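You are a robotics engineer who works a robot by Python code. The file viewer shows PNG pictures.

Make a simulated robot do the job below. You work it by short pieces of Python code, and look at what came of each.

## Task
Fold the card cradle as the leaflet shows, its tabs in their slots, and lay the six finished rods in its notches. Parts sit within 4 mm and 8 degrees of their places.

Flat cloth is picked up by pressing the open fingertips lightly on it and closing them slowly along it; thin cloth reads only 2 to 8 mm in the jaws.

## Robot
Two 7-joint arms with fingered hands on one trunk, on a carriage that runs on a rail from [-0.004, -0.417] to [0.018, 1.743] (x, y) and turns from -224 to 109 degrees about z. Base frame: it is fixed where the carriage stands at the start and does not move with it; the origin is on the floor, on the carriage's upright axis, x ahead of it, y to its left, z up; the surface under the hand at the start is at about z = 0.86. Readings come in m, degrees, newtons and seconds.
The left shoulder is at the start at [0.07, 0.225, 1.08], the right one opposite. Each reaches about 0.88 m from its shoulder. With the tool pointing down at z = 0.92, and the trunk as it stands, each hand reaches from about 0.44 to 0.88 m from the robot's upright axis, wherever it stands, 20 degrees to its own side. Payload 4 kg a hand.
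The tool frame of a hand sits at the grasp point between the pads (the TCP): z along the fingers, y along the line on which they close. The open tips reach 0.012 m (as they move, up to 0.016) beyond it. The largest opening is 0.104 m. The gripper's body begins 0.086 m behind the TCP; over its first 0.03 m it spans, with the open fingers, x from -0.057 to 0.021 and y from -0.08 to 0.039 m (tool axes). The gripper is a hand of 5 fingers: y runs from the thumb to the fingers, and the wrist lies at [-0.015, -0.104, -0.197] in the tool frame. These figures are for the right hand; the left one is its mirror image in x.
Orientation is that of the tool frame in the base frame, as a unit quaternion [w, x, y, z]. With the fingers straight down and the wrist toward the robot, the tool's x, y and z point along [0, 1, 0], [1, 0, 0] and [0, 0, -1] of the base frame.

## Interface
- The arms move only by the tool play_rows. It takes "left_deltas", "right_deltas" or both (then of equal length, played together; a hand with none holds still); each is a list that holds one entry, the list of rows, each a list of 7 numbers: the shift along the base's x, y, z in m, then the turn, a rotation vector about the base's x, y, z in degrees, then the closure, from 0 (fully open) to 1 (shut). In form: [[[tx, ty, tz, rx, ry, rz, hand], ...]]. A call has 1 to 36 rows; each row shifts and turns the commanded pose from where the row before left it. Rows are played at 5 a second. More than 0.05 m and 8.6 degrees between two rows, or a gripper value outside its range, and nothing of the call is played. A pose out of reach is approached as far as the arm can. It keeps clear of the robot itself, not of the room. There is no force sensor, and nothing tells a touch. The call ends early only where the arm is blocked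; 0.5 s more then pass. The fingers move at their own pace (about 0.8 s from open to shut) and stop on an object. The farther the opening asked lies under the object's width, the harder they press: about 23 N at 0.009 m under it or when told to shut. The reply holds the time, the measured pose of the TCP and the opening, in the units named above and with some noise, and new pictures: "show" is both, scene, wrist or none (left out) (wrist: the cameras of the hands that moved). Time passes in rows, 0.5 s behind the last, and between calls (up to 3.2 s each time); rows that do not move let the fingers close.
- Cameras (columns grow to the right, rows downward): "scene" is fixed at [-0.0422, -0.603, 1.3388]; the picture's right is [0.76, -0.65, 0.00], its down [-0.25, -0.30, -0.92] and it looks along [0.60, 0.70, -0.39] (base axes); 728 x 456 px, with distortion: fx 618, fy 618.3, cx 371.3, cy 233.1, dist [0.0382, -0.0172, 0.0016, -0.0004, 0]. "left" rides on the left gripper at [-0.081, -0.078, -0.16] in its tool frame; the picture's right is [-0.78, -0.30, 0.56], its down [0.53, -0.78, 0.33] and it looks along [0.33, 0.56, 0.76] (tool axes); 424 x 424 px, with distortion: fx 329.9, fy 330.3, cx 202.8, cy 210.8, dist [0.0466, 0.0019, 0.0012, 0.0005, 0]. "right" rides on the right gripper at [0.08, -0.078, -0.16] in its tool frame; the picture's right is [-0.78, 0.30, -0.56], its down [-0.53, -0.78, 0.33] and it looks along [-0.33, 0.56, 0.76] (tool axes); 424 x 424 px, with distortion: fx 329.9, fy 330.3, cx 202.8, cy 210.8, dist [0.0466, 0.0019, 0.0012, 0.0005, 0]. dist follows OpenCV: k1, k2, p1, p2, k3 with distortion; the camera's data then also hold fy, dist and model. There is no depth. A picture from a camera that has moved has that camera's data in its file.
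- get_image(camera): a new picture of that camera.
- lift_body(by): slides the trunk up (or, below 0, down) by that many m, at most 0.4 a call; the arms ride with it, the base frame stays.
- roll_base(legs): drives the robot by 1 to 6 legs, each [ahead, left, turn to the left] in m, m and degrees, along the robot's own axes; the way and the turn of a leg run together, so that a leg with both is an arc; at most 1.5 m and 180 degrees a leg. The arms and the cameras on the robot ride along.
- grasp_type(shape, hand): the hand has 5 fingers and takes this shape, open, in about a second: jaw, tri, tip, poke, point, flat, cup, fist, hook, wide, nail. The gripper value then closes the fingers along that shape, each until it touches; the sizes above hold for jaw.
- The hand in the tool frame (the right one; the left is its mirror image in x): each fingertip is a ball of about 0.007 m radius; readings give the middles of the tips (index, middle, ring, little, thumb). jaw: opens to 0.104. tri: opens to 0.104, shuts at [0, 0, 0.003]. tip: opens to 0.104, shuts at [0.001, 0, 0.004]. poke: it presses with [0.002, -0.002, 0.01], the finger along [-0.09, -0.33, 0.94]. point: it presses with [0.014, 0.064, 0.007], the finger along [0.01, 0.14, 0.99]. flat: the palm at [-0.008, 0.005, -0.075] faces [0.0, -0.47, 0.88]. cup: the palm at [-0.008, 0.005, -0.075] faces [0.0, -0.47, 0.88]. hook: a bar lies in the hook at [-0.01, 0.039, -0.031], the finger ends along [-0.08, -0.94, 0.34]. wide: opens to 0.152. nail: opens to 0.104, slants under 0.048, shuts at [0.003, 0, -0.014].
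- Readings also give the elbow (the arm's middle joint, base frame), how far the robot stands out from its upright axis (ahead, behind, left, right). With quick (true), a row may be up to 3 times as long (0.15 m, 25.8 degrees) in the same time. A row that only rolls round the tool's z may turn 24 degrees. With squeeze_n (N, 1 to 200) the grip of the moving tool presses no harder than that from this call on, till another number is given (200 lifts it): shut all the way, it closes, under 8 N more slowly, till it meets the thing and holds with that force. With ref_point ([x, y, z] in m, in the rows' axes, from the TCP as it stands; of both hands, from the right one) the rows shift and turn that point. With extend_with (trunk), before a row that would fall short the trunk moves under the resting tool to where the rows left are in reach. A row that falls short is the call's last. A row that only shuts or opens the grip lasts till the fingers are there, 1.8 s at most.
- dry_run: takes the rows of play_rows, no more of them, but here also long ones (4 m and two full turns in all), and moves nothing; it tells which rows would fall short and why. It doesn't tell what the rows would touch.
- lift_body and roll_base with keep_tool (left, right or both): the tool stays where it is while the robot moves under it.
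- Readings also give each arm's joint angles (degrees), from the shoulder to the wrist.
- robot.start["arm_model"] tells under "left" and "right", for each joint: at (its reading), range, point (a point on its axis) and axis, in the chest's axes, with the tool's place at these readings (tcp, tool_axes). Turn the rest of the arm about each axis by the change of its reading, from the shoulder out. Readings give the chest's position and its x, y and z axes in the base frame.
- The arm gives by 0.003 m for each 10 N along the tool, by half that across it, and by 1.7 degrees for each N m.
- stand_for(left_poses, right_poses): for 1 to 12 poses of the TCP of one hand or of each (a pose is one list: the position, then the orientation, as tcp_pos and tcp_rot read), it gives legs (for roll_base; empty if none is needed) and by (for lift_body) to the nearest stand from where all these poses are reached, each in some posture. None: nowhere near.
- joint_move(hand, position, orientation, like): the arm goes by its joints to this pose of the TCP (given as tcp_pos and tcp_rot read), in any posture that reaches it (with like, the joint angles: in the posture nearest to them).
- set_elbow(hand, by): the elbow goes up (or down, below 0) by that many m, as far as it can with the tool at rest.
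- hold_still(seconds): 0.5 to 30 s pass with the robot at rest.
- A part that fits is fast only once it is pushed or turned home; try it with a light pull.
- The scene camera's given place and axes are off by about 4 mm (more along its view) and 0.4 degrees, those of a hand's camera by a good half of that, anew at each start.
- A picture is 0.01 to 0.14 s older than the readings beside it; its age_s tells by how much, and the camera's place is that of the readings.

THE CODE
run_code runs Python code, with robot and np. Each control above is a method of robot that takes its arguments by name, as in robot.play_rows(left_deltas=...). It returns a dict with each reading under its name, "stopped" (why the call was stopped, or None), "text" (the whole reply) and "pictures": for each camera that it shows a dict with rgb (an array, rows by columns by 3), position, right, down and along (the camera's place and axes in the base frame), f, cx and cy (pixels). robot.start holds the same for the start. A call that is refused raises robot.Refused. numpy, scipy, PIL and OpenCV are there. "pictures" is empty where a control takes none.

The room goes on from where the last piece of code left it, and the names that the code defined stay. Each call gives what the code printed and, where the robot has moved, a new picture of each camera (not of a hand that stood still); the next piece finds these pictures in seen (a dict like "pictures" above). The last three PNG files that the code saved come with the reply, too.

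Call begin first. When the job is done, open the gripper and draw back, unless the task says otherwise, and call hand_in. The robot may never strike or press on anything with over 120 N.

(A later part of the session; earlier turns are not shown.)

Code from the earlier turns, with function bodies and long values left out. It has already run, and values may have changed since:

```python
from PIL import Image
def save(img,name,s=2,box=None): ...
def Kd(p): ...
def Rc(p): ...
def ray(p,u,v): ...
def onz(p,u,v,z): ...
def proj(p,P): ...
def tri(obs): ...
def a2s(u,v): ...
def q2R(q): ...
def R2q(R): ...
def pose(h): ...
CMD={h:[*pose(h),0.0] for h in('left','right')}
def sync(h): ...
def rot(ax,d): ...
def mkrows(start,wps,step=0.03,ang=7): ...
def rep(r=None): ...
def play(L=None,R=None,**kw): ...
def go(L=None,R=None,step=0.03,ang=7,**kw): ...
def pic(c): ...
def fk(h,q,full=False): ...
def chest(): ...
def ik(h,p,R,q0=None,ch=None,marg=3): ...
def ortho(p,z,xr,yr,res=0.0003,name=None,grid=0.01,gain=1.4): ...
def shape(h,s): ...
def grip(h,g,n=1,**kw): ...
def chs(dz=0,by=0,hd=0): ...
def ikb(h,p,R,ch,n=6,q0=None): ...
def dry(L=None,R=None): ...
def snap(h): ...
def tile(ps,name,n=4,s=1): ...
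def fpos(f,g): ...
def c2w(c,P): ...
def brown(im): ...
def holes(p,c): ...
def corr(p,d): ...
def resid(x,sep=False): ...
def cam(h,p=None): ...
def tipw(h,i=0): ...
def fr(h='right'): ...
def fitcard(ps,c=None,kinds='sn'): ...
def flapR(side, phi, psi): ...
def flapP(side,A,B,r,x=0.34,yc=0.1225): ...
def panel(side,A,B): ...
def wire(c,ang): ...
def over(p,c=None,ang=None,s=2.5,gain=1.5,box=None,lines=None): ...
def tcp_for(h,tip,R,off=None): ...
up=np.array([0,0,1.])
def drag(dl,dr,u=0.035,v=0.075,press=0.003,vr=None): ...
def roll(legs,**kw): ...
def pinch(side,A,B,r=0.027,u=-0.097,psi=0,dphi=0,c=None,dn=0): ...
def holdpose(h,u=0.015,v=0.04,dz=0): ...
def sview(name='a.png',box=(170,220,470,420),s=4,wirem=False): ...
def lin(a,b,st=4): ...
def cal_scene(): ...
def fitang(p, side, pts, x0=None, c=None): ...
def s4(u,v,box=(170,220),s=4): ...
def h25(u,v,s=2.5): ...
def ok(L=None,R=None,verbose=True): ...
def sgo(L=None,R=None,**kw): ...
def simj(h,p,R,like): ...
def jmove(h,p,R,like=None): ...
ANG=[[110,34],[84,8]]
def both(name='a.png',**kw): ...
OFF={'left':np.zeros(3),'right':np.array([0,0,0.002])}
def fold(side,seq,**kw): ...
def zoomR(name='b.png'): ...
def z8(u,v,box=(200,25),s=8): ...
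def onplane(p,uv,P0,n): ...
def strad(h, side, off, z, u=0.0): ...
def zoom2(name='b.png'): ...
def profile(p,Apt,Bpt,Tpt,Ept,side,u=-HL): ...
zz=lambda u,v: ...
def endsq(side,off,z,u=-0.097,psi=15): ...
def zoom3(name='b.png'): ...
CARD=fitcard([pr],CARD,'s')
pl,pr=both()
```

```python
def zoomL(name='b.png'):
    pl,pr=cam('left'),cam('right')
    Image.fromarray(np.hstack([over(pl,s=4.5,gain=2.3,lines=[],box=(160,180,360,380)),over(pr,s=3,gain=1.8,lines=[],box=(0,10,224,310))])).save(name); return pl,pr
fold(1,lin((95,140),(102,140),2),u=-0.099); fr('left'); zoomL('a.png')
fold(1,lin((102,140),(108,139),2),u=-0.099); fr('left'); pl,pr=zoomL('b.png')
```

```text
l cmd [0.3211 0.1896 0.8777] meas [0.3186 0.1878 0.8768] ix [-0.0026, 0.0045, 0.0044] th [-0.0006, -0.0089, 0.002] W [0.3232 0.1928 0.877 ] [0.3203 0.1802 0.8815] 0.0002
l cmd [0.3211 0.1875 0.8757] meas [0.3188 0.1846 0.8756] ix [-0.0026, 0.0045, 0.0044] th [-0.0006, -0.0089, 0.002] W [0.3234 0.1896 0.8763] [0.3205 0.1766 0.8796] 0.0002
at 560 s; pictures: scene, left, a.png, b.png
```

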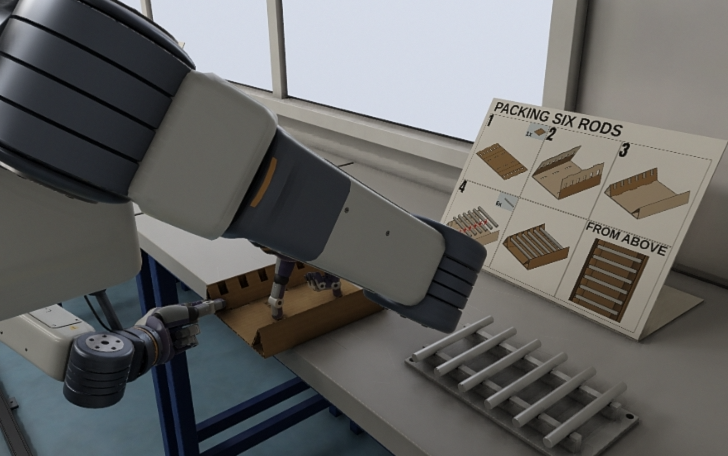

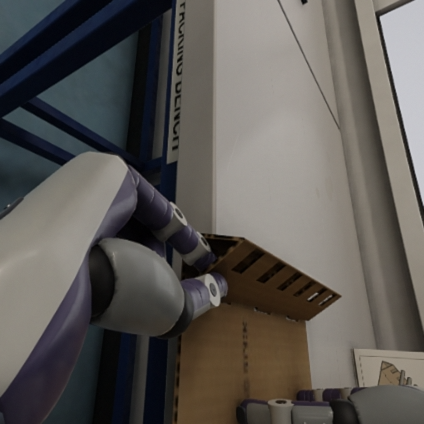

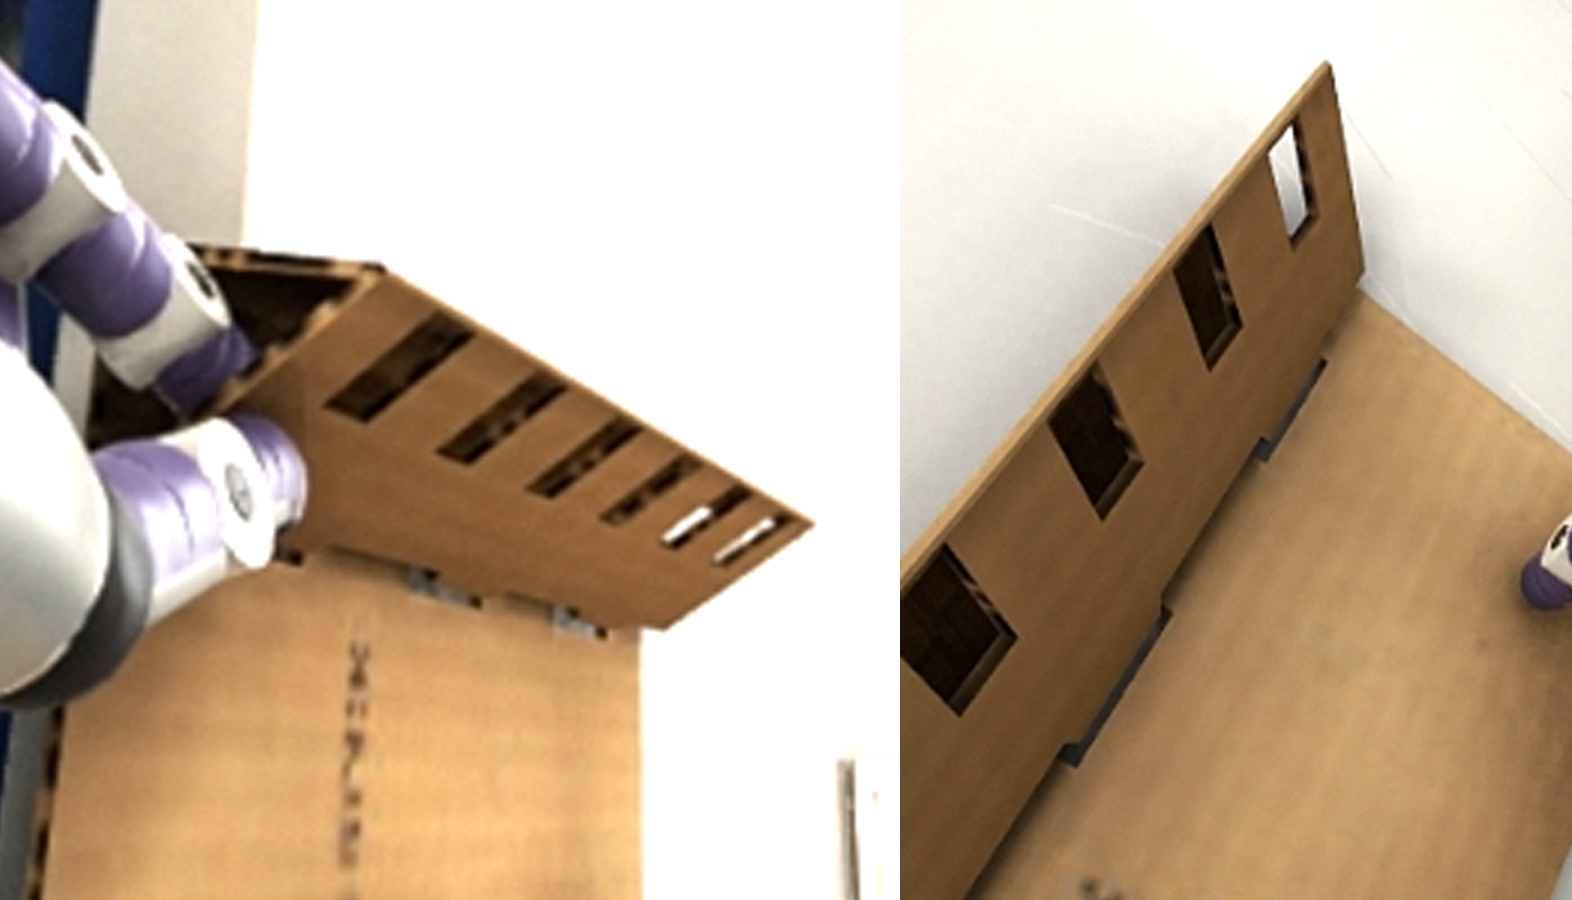

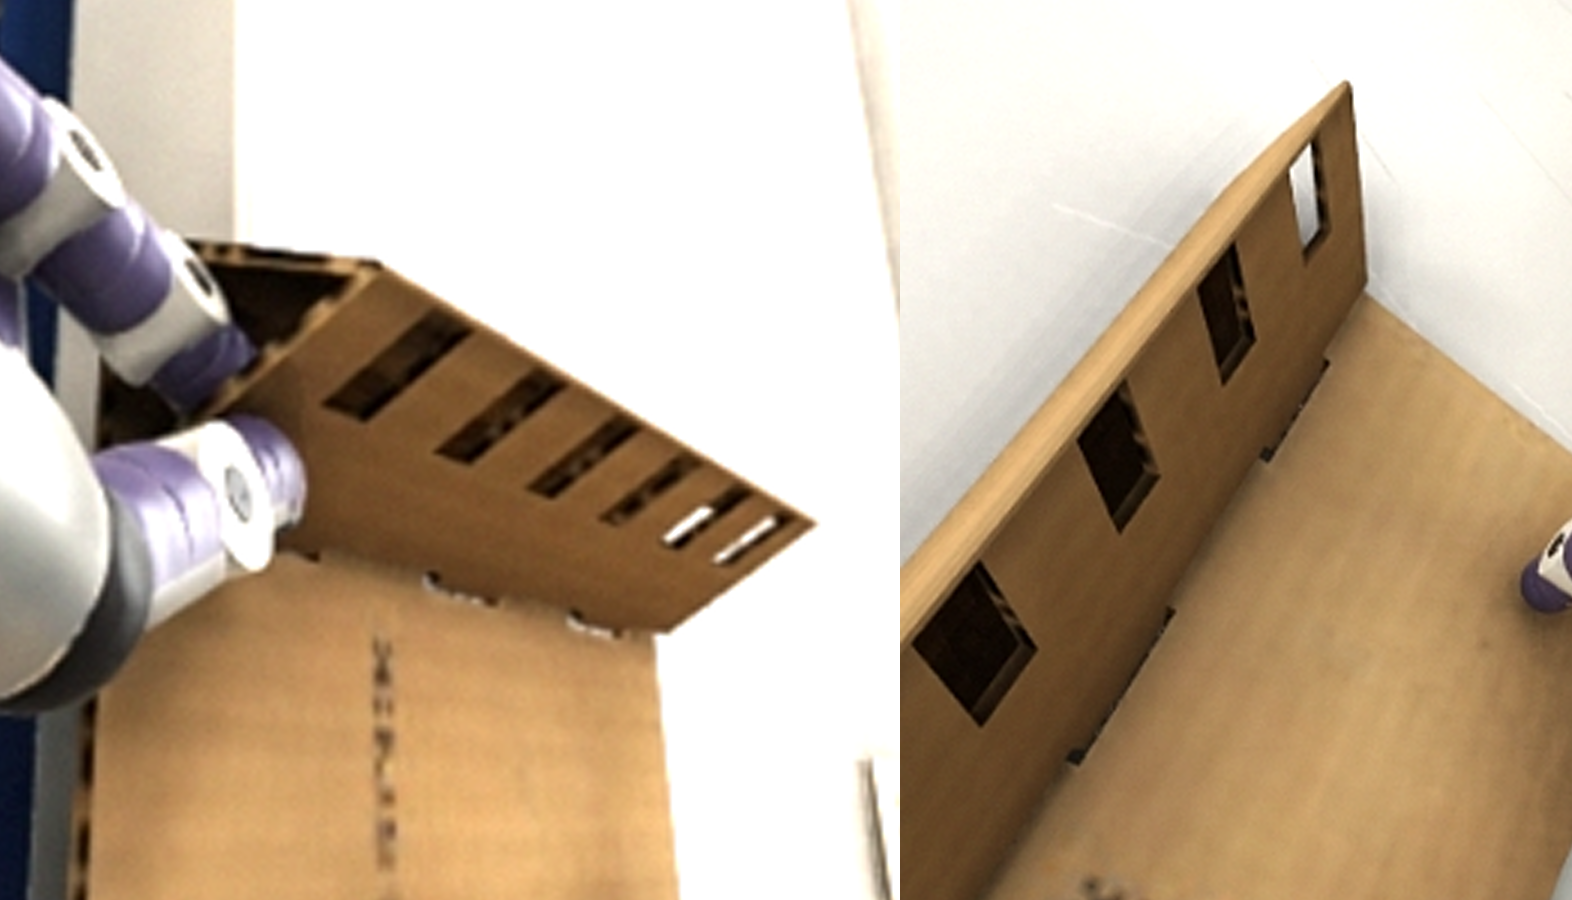

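```python
ev=rot('z',CARD[3]).apply([0,1,0]); eu=rot('z',CARD[3]).apply([1,0,0])
go(L=[(CMD['left'][0]-0.002*up,None)]); robot.hold_still(seconds=1); fr('left'); zoomL('a.png')
go(L=[(CMD['left'][0]+0.0025*up-0.002*ev,None,0.93,1)]); grip('left',0.93,2); fr('left')
go(L=[(CMD['left'][0]-0.018*eu,None)],step=0.004); fr('left')
sgo(L=[(CMD['left'][0]-0.035*eu+0.006*up,None)],step=0.01); grip('left',0.55,2)
pl,pr=zoomL('b.png')
```

```text
l cmd [0.3211 0.1875 0.8737] meas [0.3192 0.1845 0.8751] ix [-0.0021, 0.0038, 0.004] th [0.0002, -0.0077, 0.0027] W [0.3233 0.1887 0.8756] [0.3216 0.1772 0.8779] 0.0003
l cmd [0.321  0.1855 0.8762] meas [0.317  0.1842 0.8761] ix [-0.0006, 0.0083, 0.0043] th [0.0001, -0.0099, 0.0022] W [0.3216 0.1919 0.8734] [0.3189 0.175  0.8799] 0.007
l cmd [0.303  0.1861 0.8762] meas [0.3    0.1827 0.8769] ix [-0.0004, 0.0095, 0.0035] th [0.0004, -0.0103, 0.0025] W [0.3038 0.1915 0.8736] [0.3022 0.173  0.8805] 0.0084
at 573 s; pictures: scene, left, a.png, b.png
```

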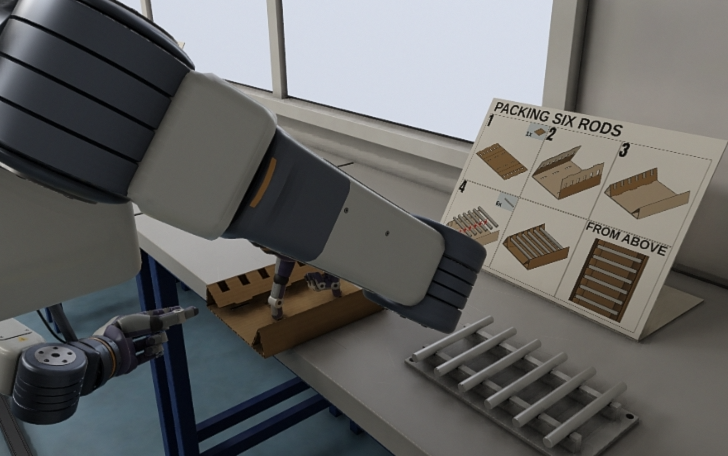

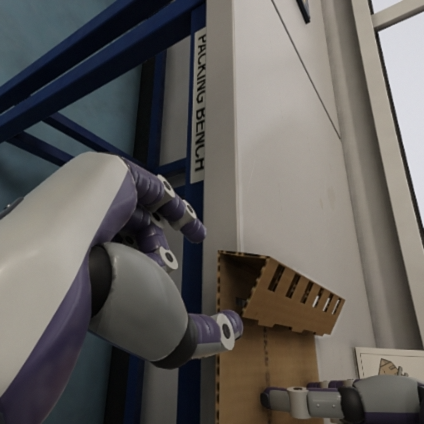

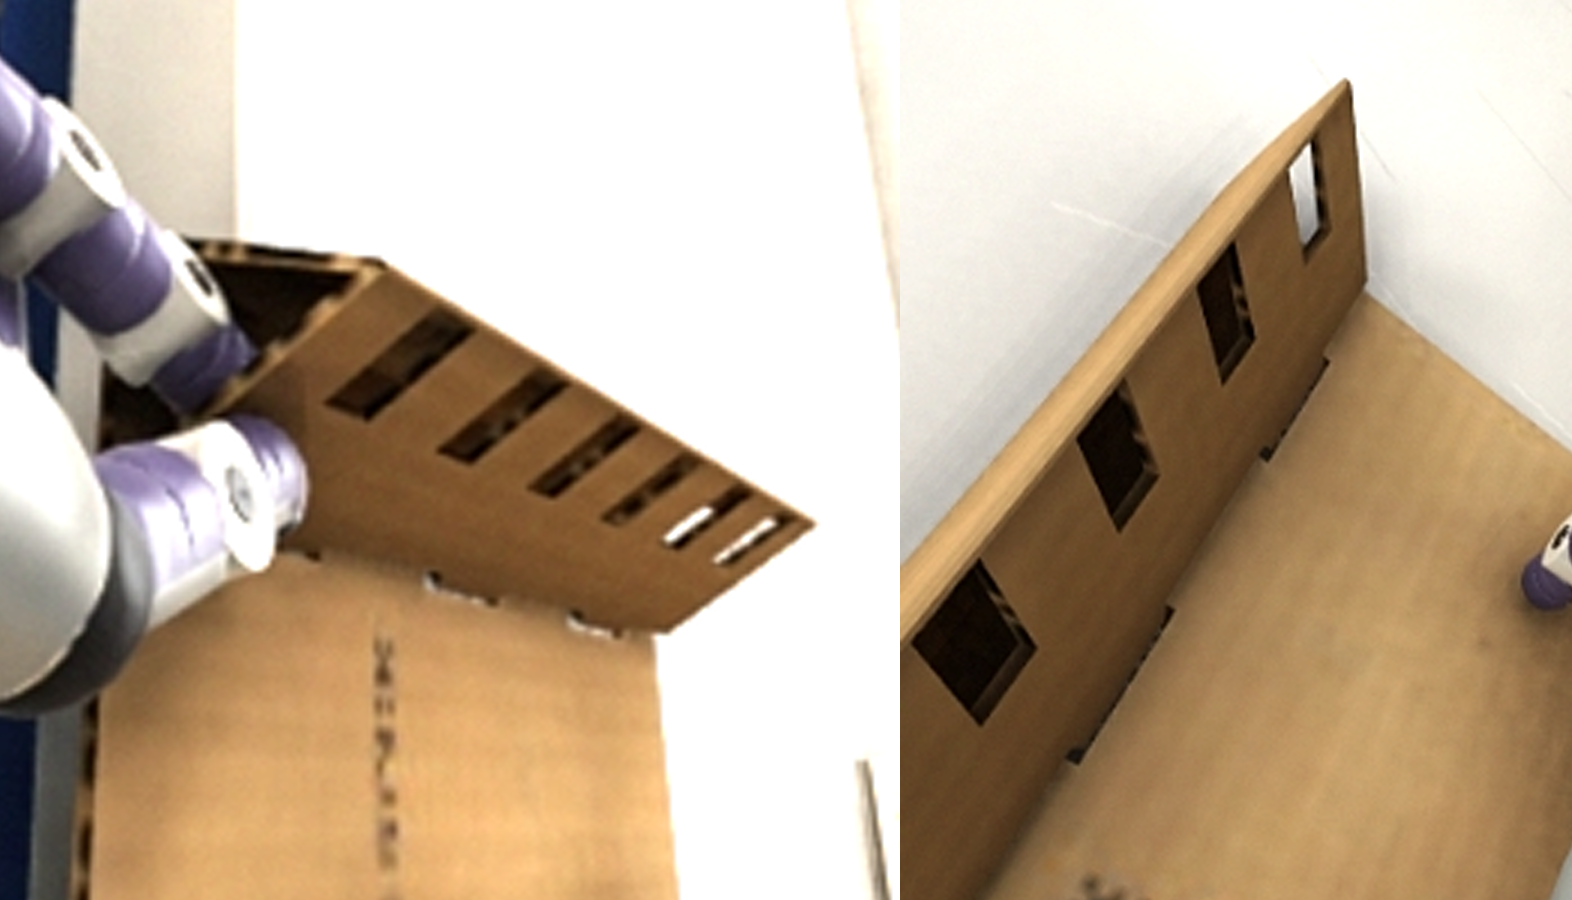

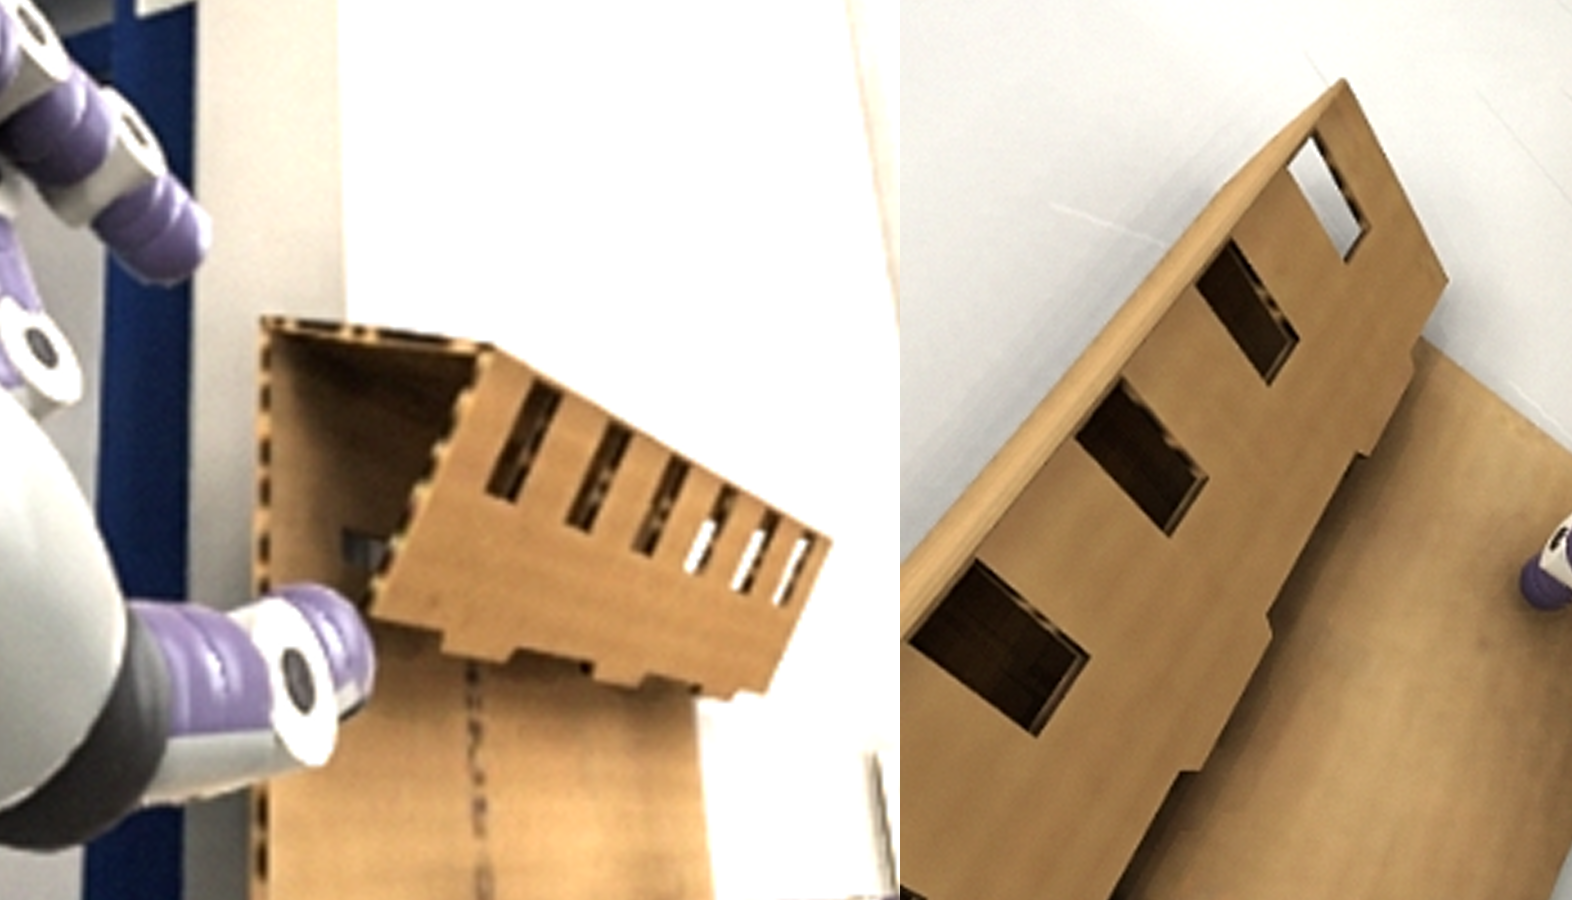

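```python
z45=lambda u,v:z8(u,v,(160,180),4.5)
profile(pl,z45(266,324),z45(486,349),z45(374,612),z45(260,880),1)
ANG[1]=[106,108]
Lw=[(CMD['left'][0]+[-0.01,0,0.01],None),endsq(1,0.021,0.04,u=-0.155)+(0.58,)]
print(ok(L=Lw+[endsq(1,0.021,0.035),endsq(1,0.019,0.009)]))
sgo(L=Lw); rep(); pl,pr=both()
```

```text
A at [0.3107 0.2075 0.8623] yaw -2.7 apex [ 9.1 39.1] tip [46.5 19.3] len 40.1 42.3 A,B 103.1 104.7
True
left [0.2626 0.1878 0.9037] err mm [-2.2 -0.8 -0.8] deg [-0.2 -0.1  0.6] w 0.044 J [-45.8, 66.5, -35.2, 129.7, -117.4, -33.2, 55.1]
right [0.4366 0.1036 0.8713] err mm [ 1.8 -0.4  6. ] deg [ 0.5 -0.7  0.2] w 0.0841 J [54.1, 3.9, -92.9, 98.8, 16.4, -94.6, 95.9]
t 580.9 stopped None
at 582 s; pictures: scene, left, a.png
```

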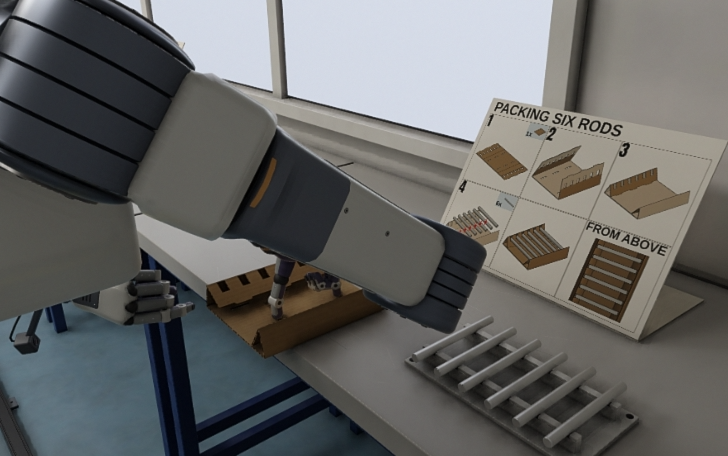

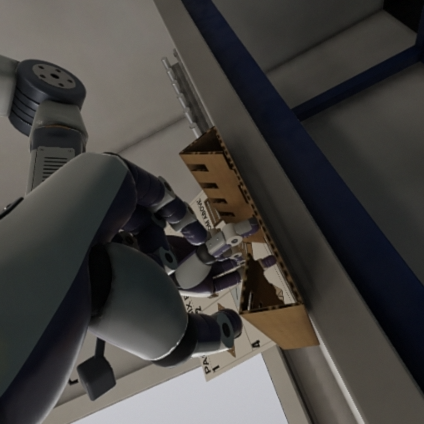

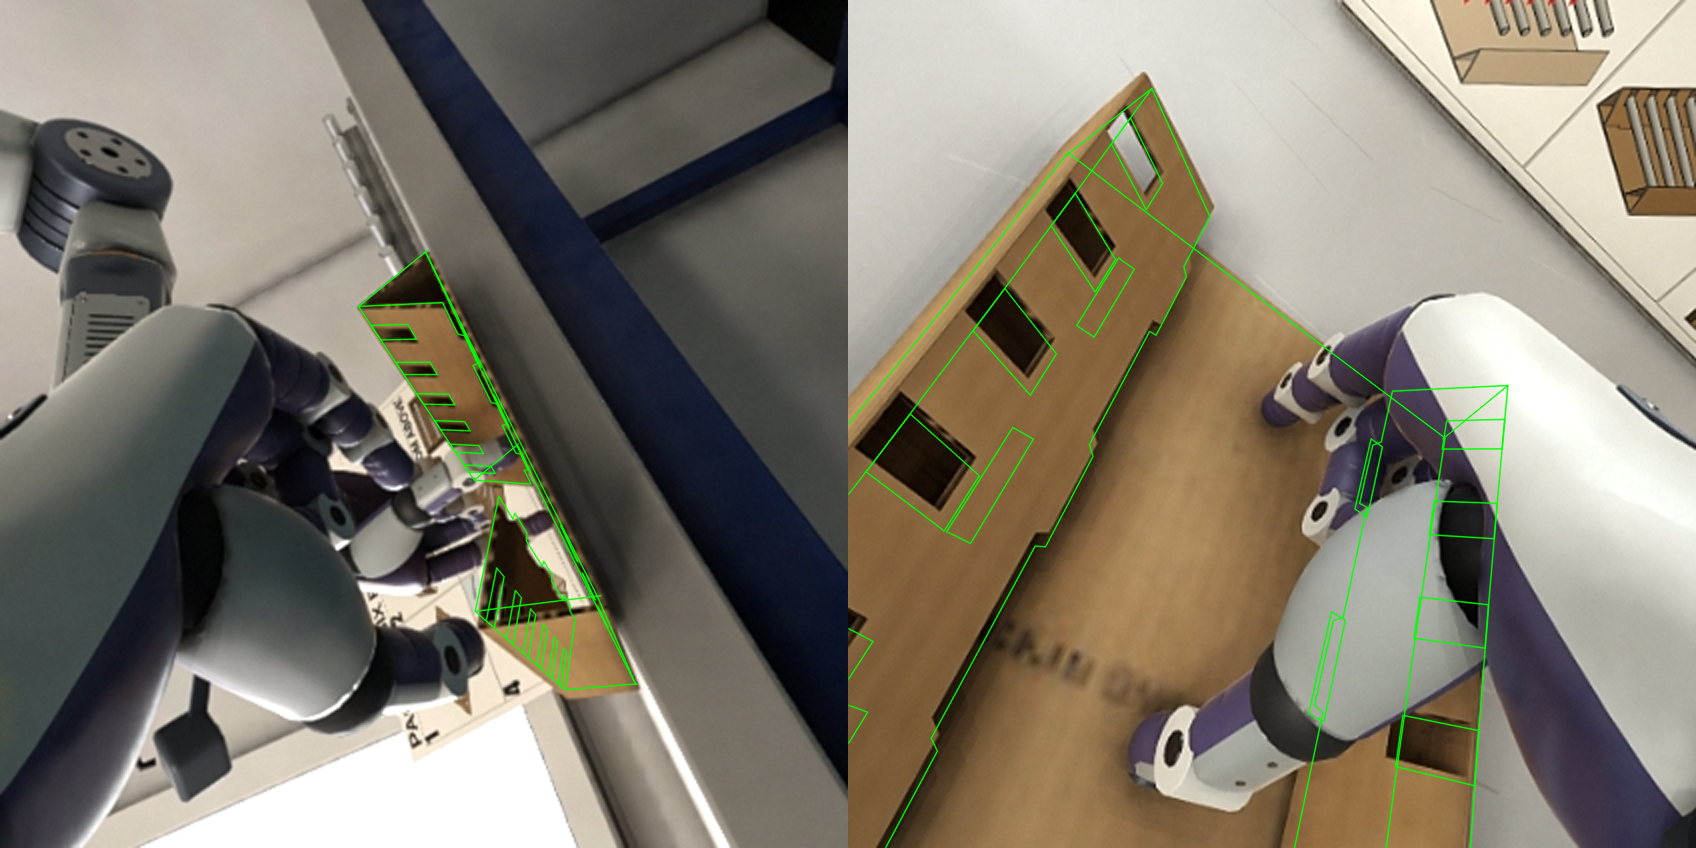

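```python
def zoomL2(name='b.png'):
    pl,pr=cam('left'),cam('right')
    Image.fromarray(np.hstack([over(pl,s=4.5,gain=2.3,lines=[],box=(150,170,350,370)),over(pr,s=3,gain=1.8,lines=[],box=(0,10,224,310))])).save(name); return pl,pr
sgo(L=[endsq(1,0.0155,0.040,u=-0.092)],step=0.008); fr('left'); zoomL2('a.png')
go(L=[endsq(1,0.0155,0.022,u=-0.092)],step=0.003); fr('left'); zoomL2('b.png')
go(L=[endsq(1,0.0155,0.0105,u=-0.092)],step=0.003); fr('left'); pl,pr=zoomL2('c.png')
```

```text
l cmd [0.3279 0.1922 0.9045] meas [0.3263 0.1915 0.9035] ix [0.0, 0.0289, 0.0037] th [0.0, -0.0303, 0.0028] W [0.3293 0.1625 0.9025] [0.3296 0.2217 0.9028] 0.044
l cmd [0.3279 0.1922 0.8865] meas [0.3259 0.191  0.8868] ix [-0.0001, 0.0298, 0.0039] th [0.0, -0.0303, 0.0028] W [0.3291 0.1611 0.8858] [0.3292 0.2212 0.886 ] 0.0445
l cmd [0.3279 0.1922 0.875 ] meas [0.3246 0.191  0.8738] ix [0.0001, 0.0282, 0.0038] th [0.0, -0.0303, 0.0028] W [0.3277 0.1627 0.873 ] [0.328  0.2212 0.873 ] 0.0431
at 594 s; pictures: scene, left, a.png, b.png, c.png
```

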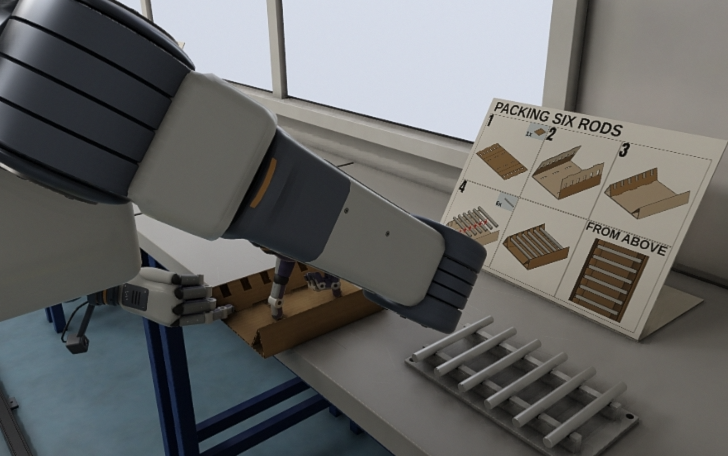

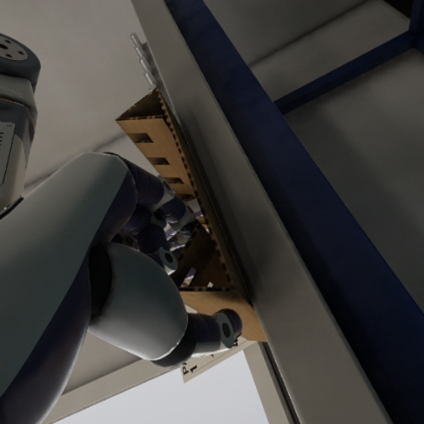

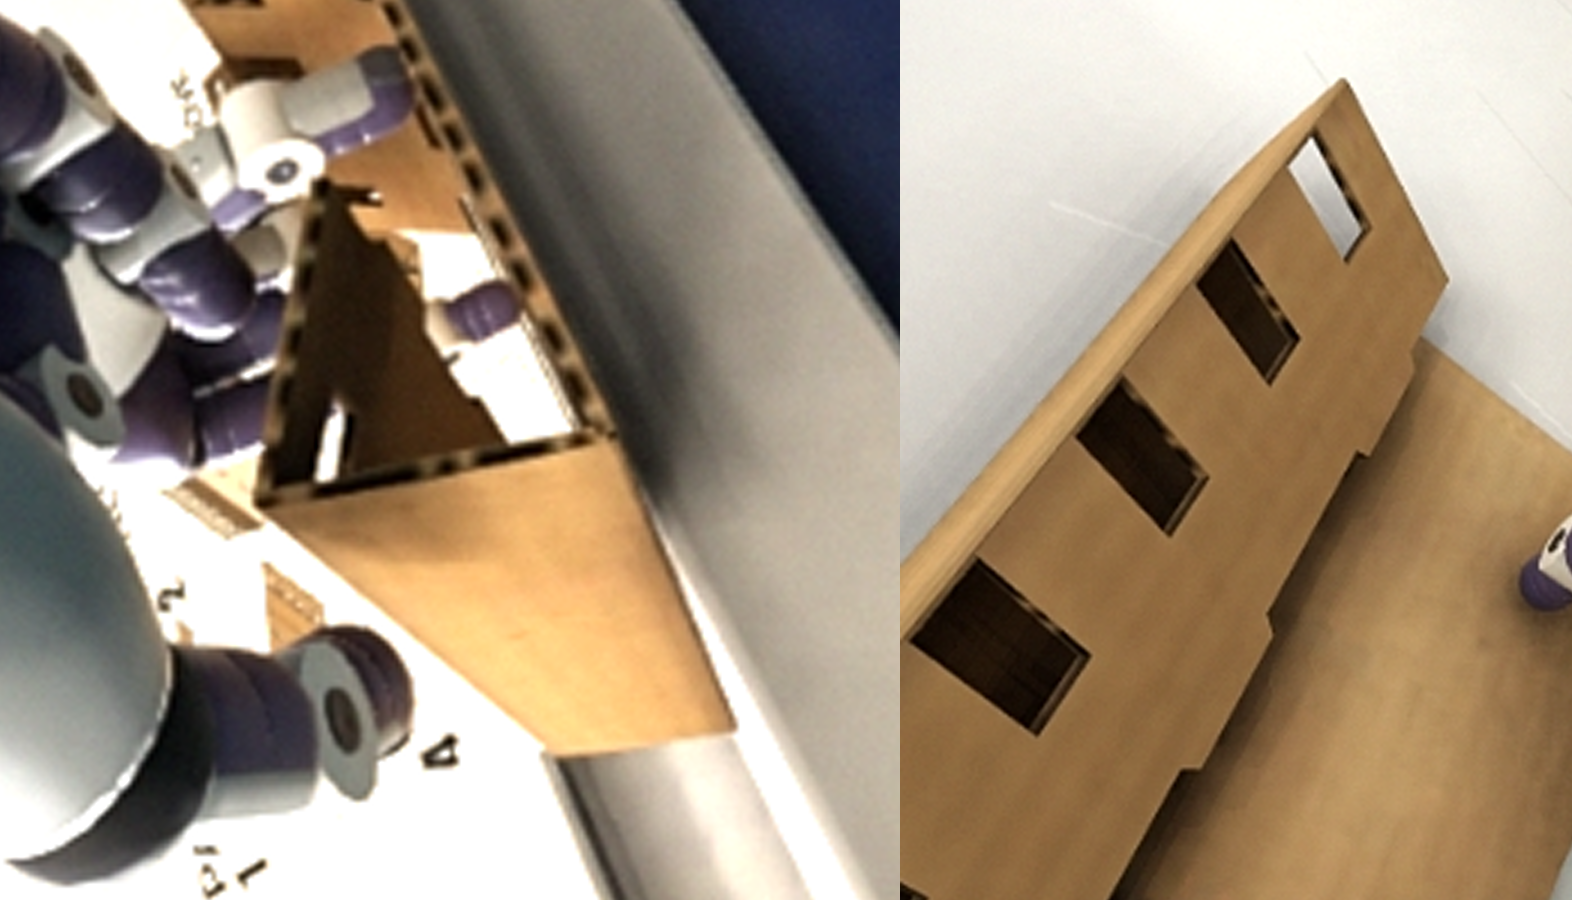

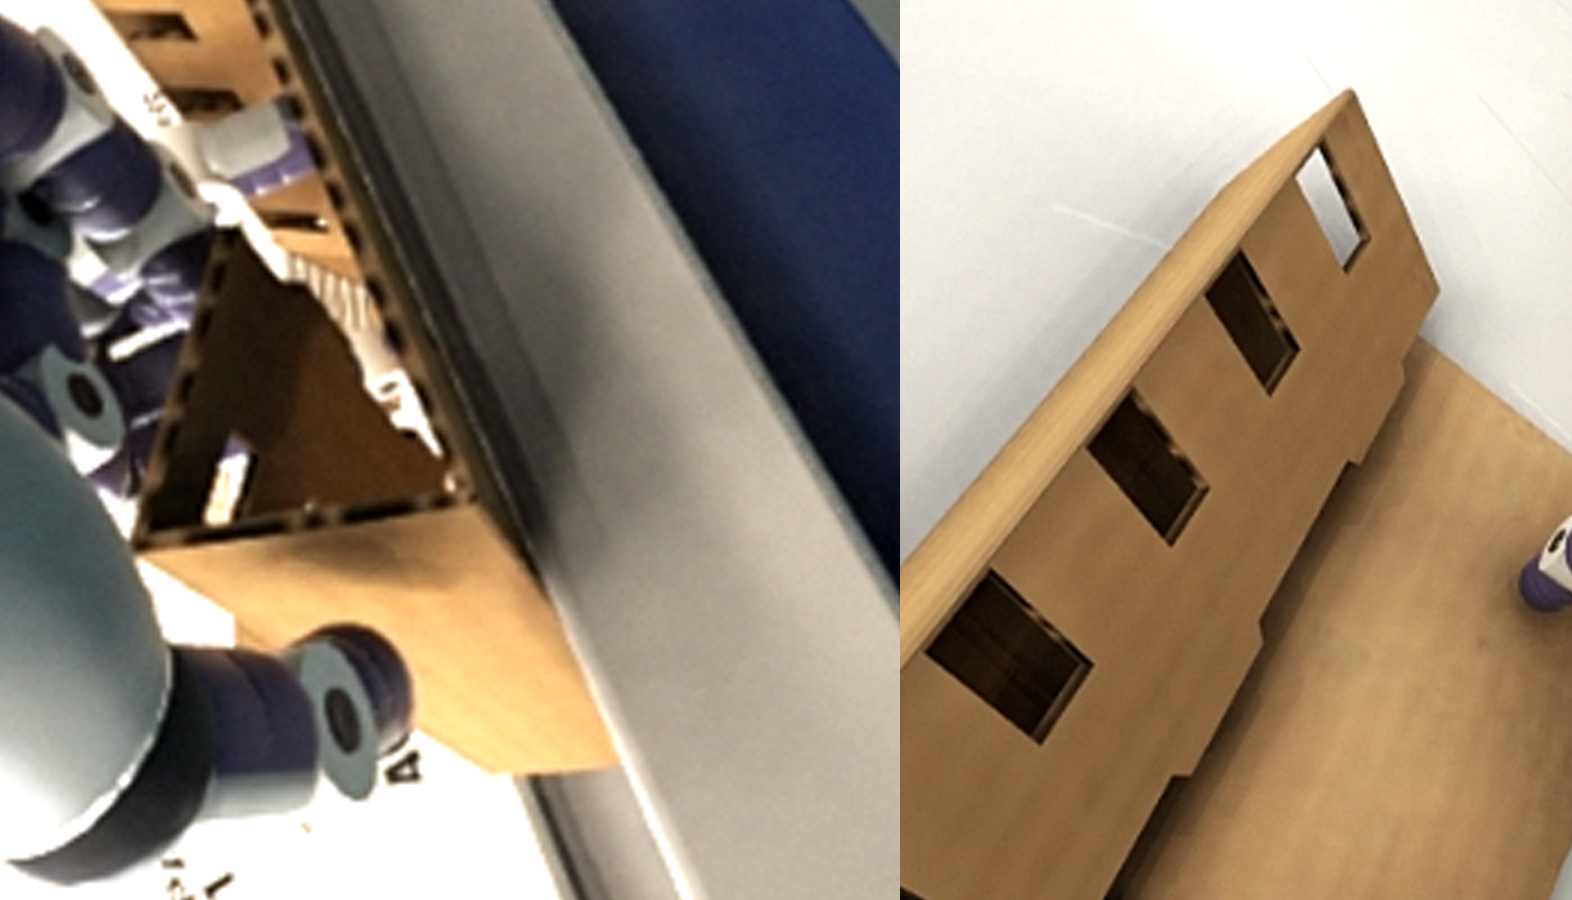

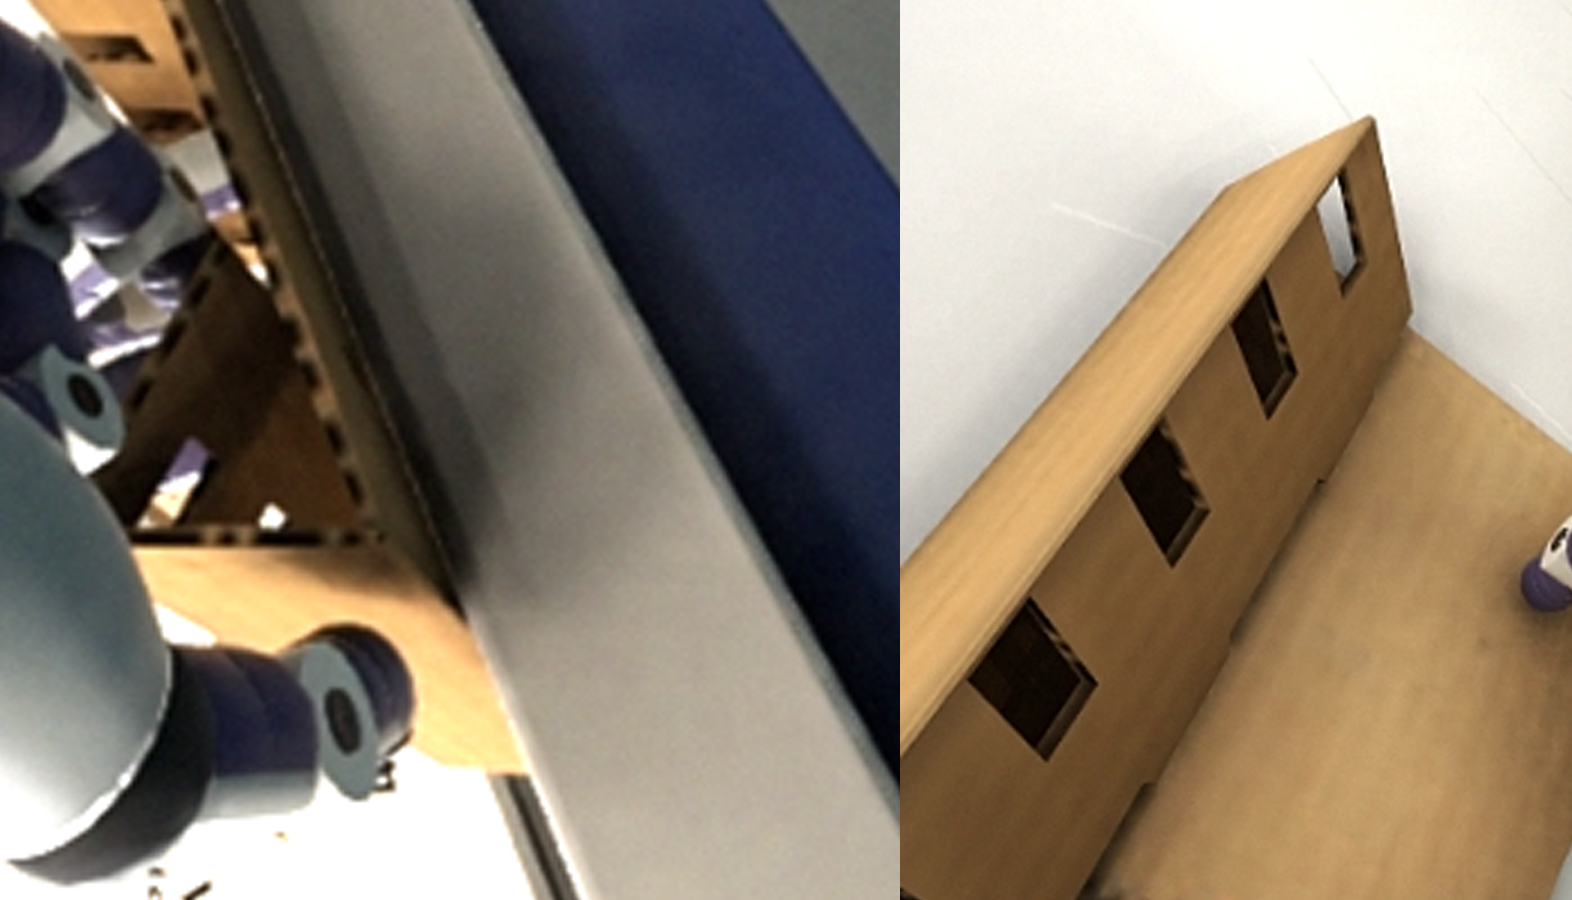

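```python
import inspect
print(CMD)
print(CARD, ANG)
rep()
```

```text
{'left': [array([0.3279, 0.1922, 0.875 ]), Rotation.from_matrix(array([[ 0.2587, -0.0298,  0.9655],
                            [-0.0077, -0.9996, -0.0288],
                            [ 0.9659,  0.    , -0.2588]])), 0.58], 'right': [array([0.4348, 0.104 , 0.8653]), Rotation.from_matrix(array([[ 0.0323,  0.9995, -0.    ],
                            [ 0.9995, -0.0323, -0.    ],
                            [-0.    , -0.    , -1.    ]])), 0.0]}
[ 0.421   0.1149  0.8636 -1.709 ] [[106, 133], [106, 108]]
left [0.3246 0.191  0.8738] err mm [-3.3 -1.2 -1.2] deg [-0.1 -0.3  0.5] w 0.0431 J [-31.4, 62.1, -38.0, 122.3, -117.5, -25.9, 62.4]
right [0.4363 0.1032 0.8713] err mm [ 1.5 -0.8  6. ] deg [ 0.5 -0.7  0.1] w 0.0855 J [54.1, 3.9, -93.0, 98.8, 16.3, -94.7, 96.0]
t 592.6 stopped None
at 594 s; pictures: none, as the robot has not moved
```

```python
pl,pr=zoomL2('b.png')
ps=cam('scene'); Image.fromarray(ps['rgb']).save('a.png')
Image.fromarray(np.hstack([pl['rgb'],pr['rgb']])).resize((1696,848)).save('c.png')
```

```text
at 597 s; pictures: b.png, a.png, c.png
```

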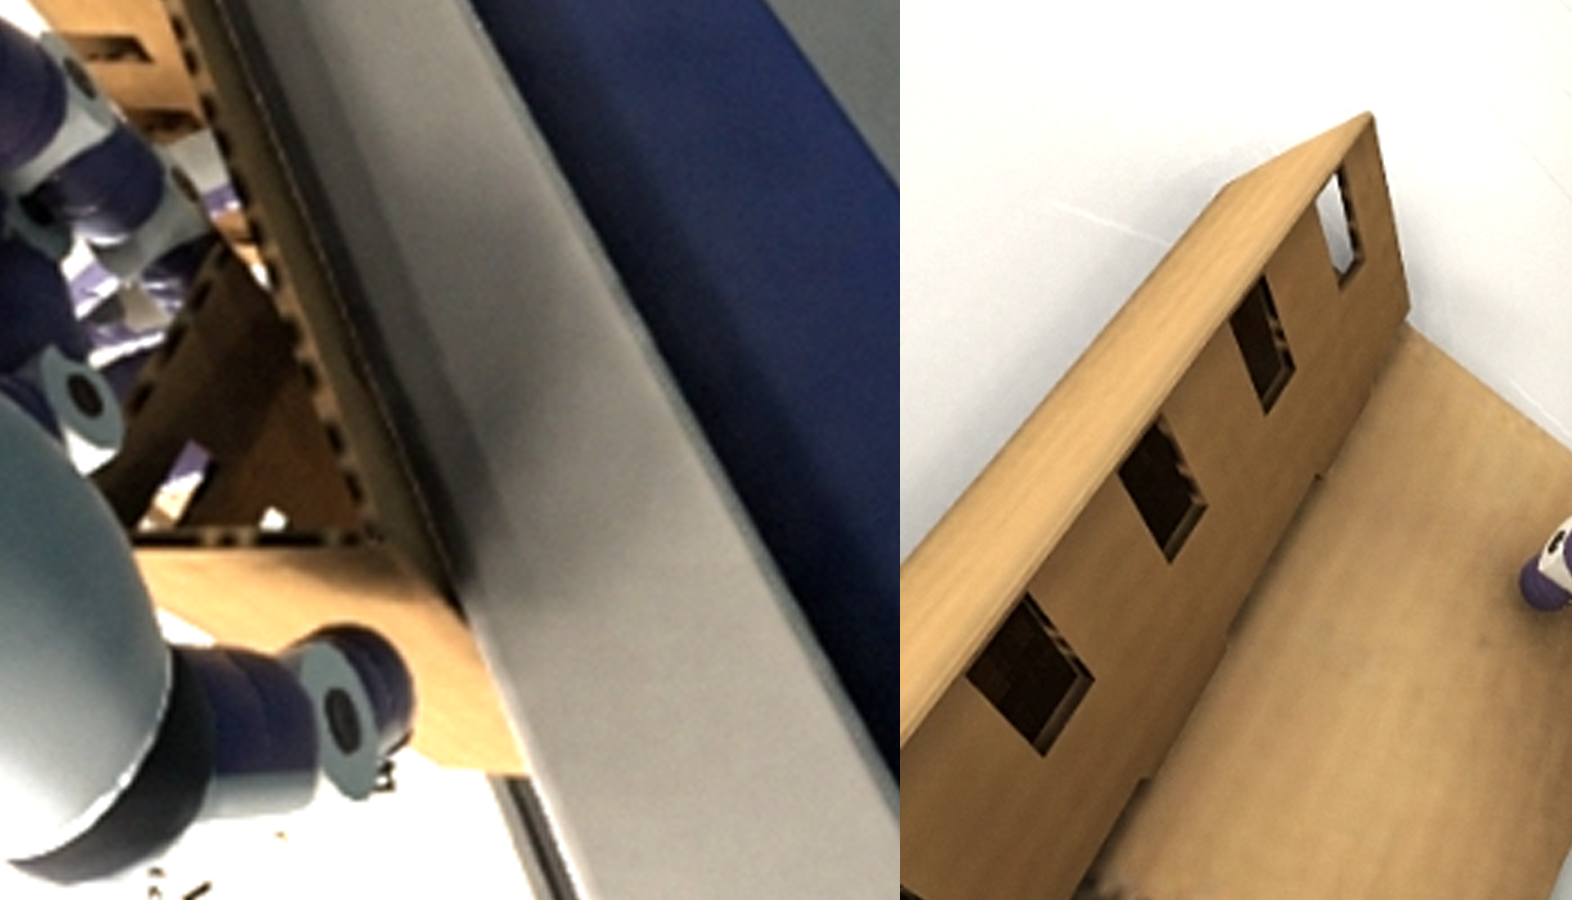

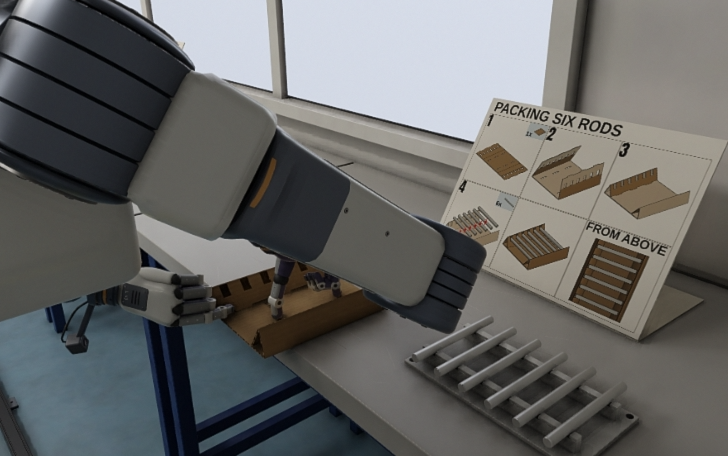

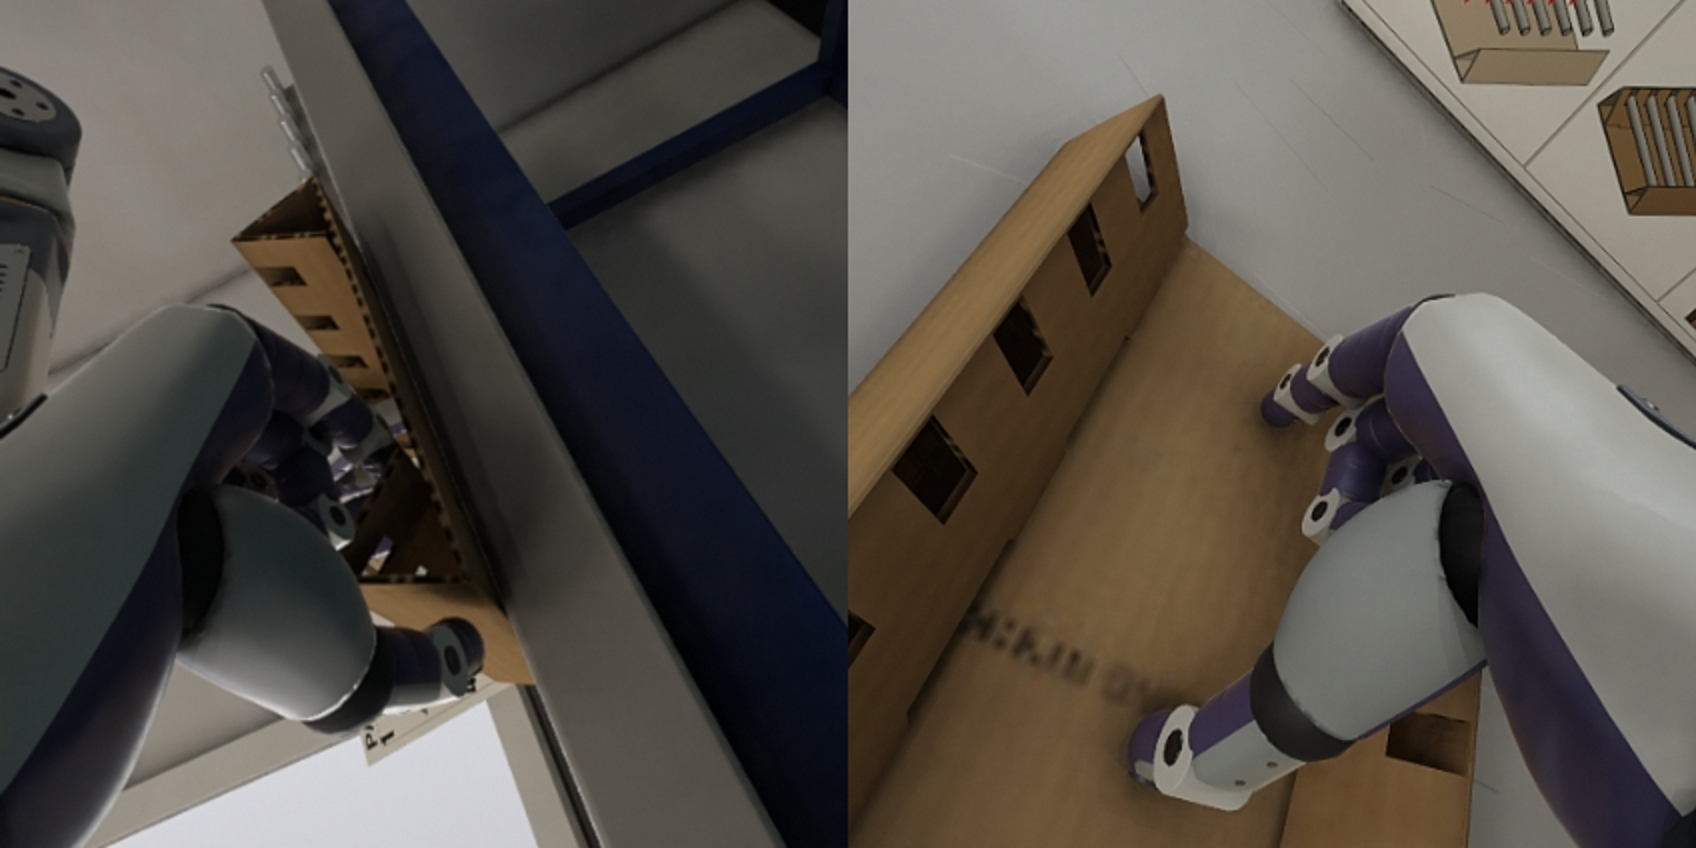

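```python
grip('left',0.64,2,squeeze_n=200); grip('left',0.69,2); rep()
pl,pr=zoomL2('b.png')
```

```text
left [0.3248 0.1922 0.8733] err mm [-3.1  0.  -1.7] deg [-0.1 -0.1  0.5] w 0.0326 J [-31.5, 62.1, -37.9, 122.3, -117.5, -25.9, 62.3]
right [0.4362 0.1034 0.8713] err mm [ 1.4 -0.6  6. ] deg [ 0.5 -0.7  0.2] w 0.0861 J [54.1, 3.9, -93.0, 98.8, 16.3, -94.7, 96.0]
t 601.6 stopped None
at 602 s; pictures: scene, left, b.png
```

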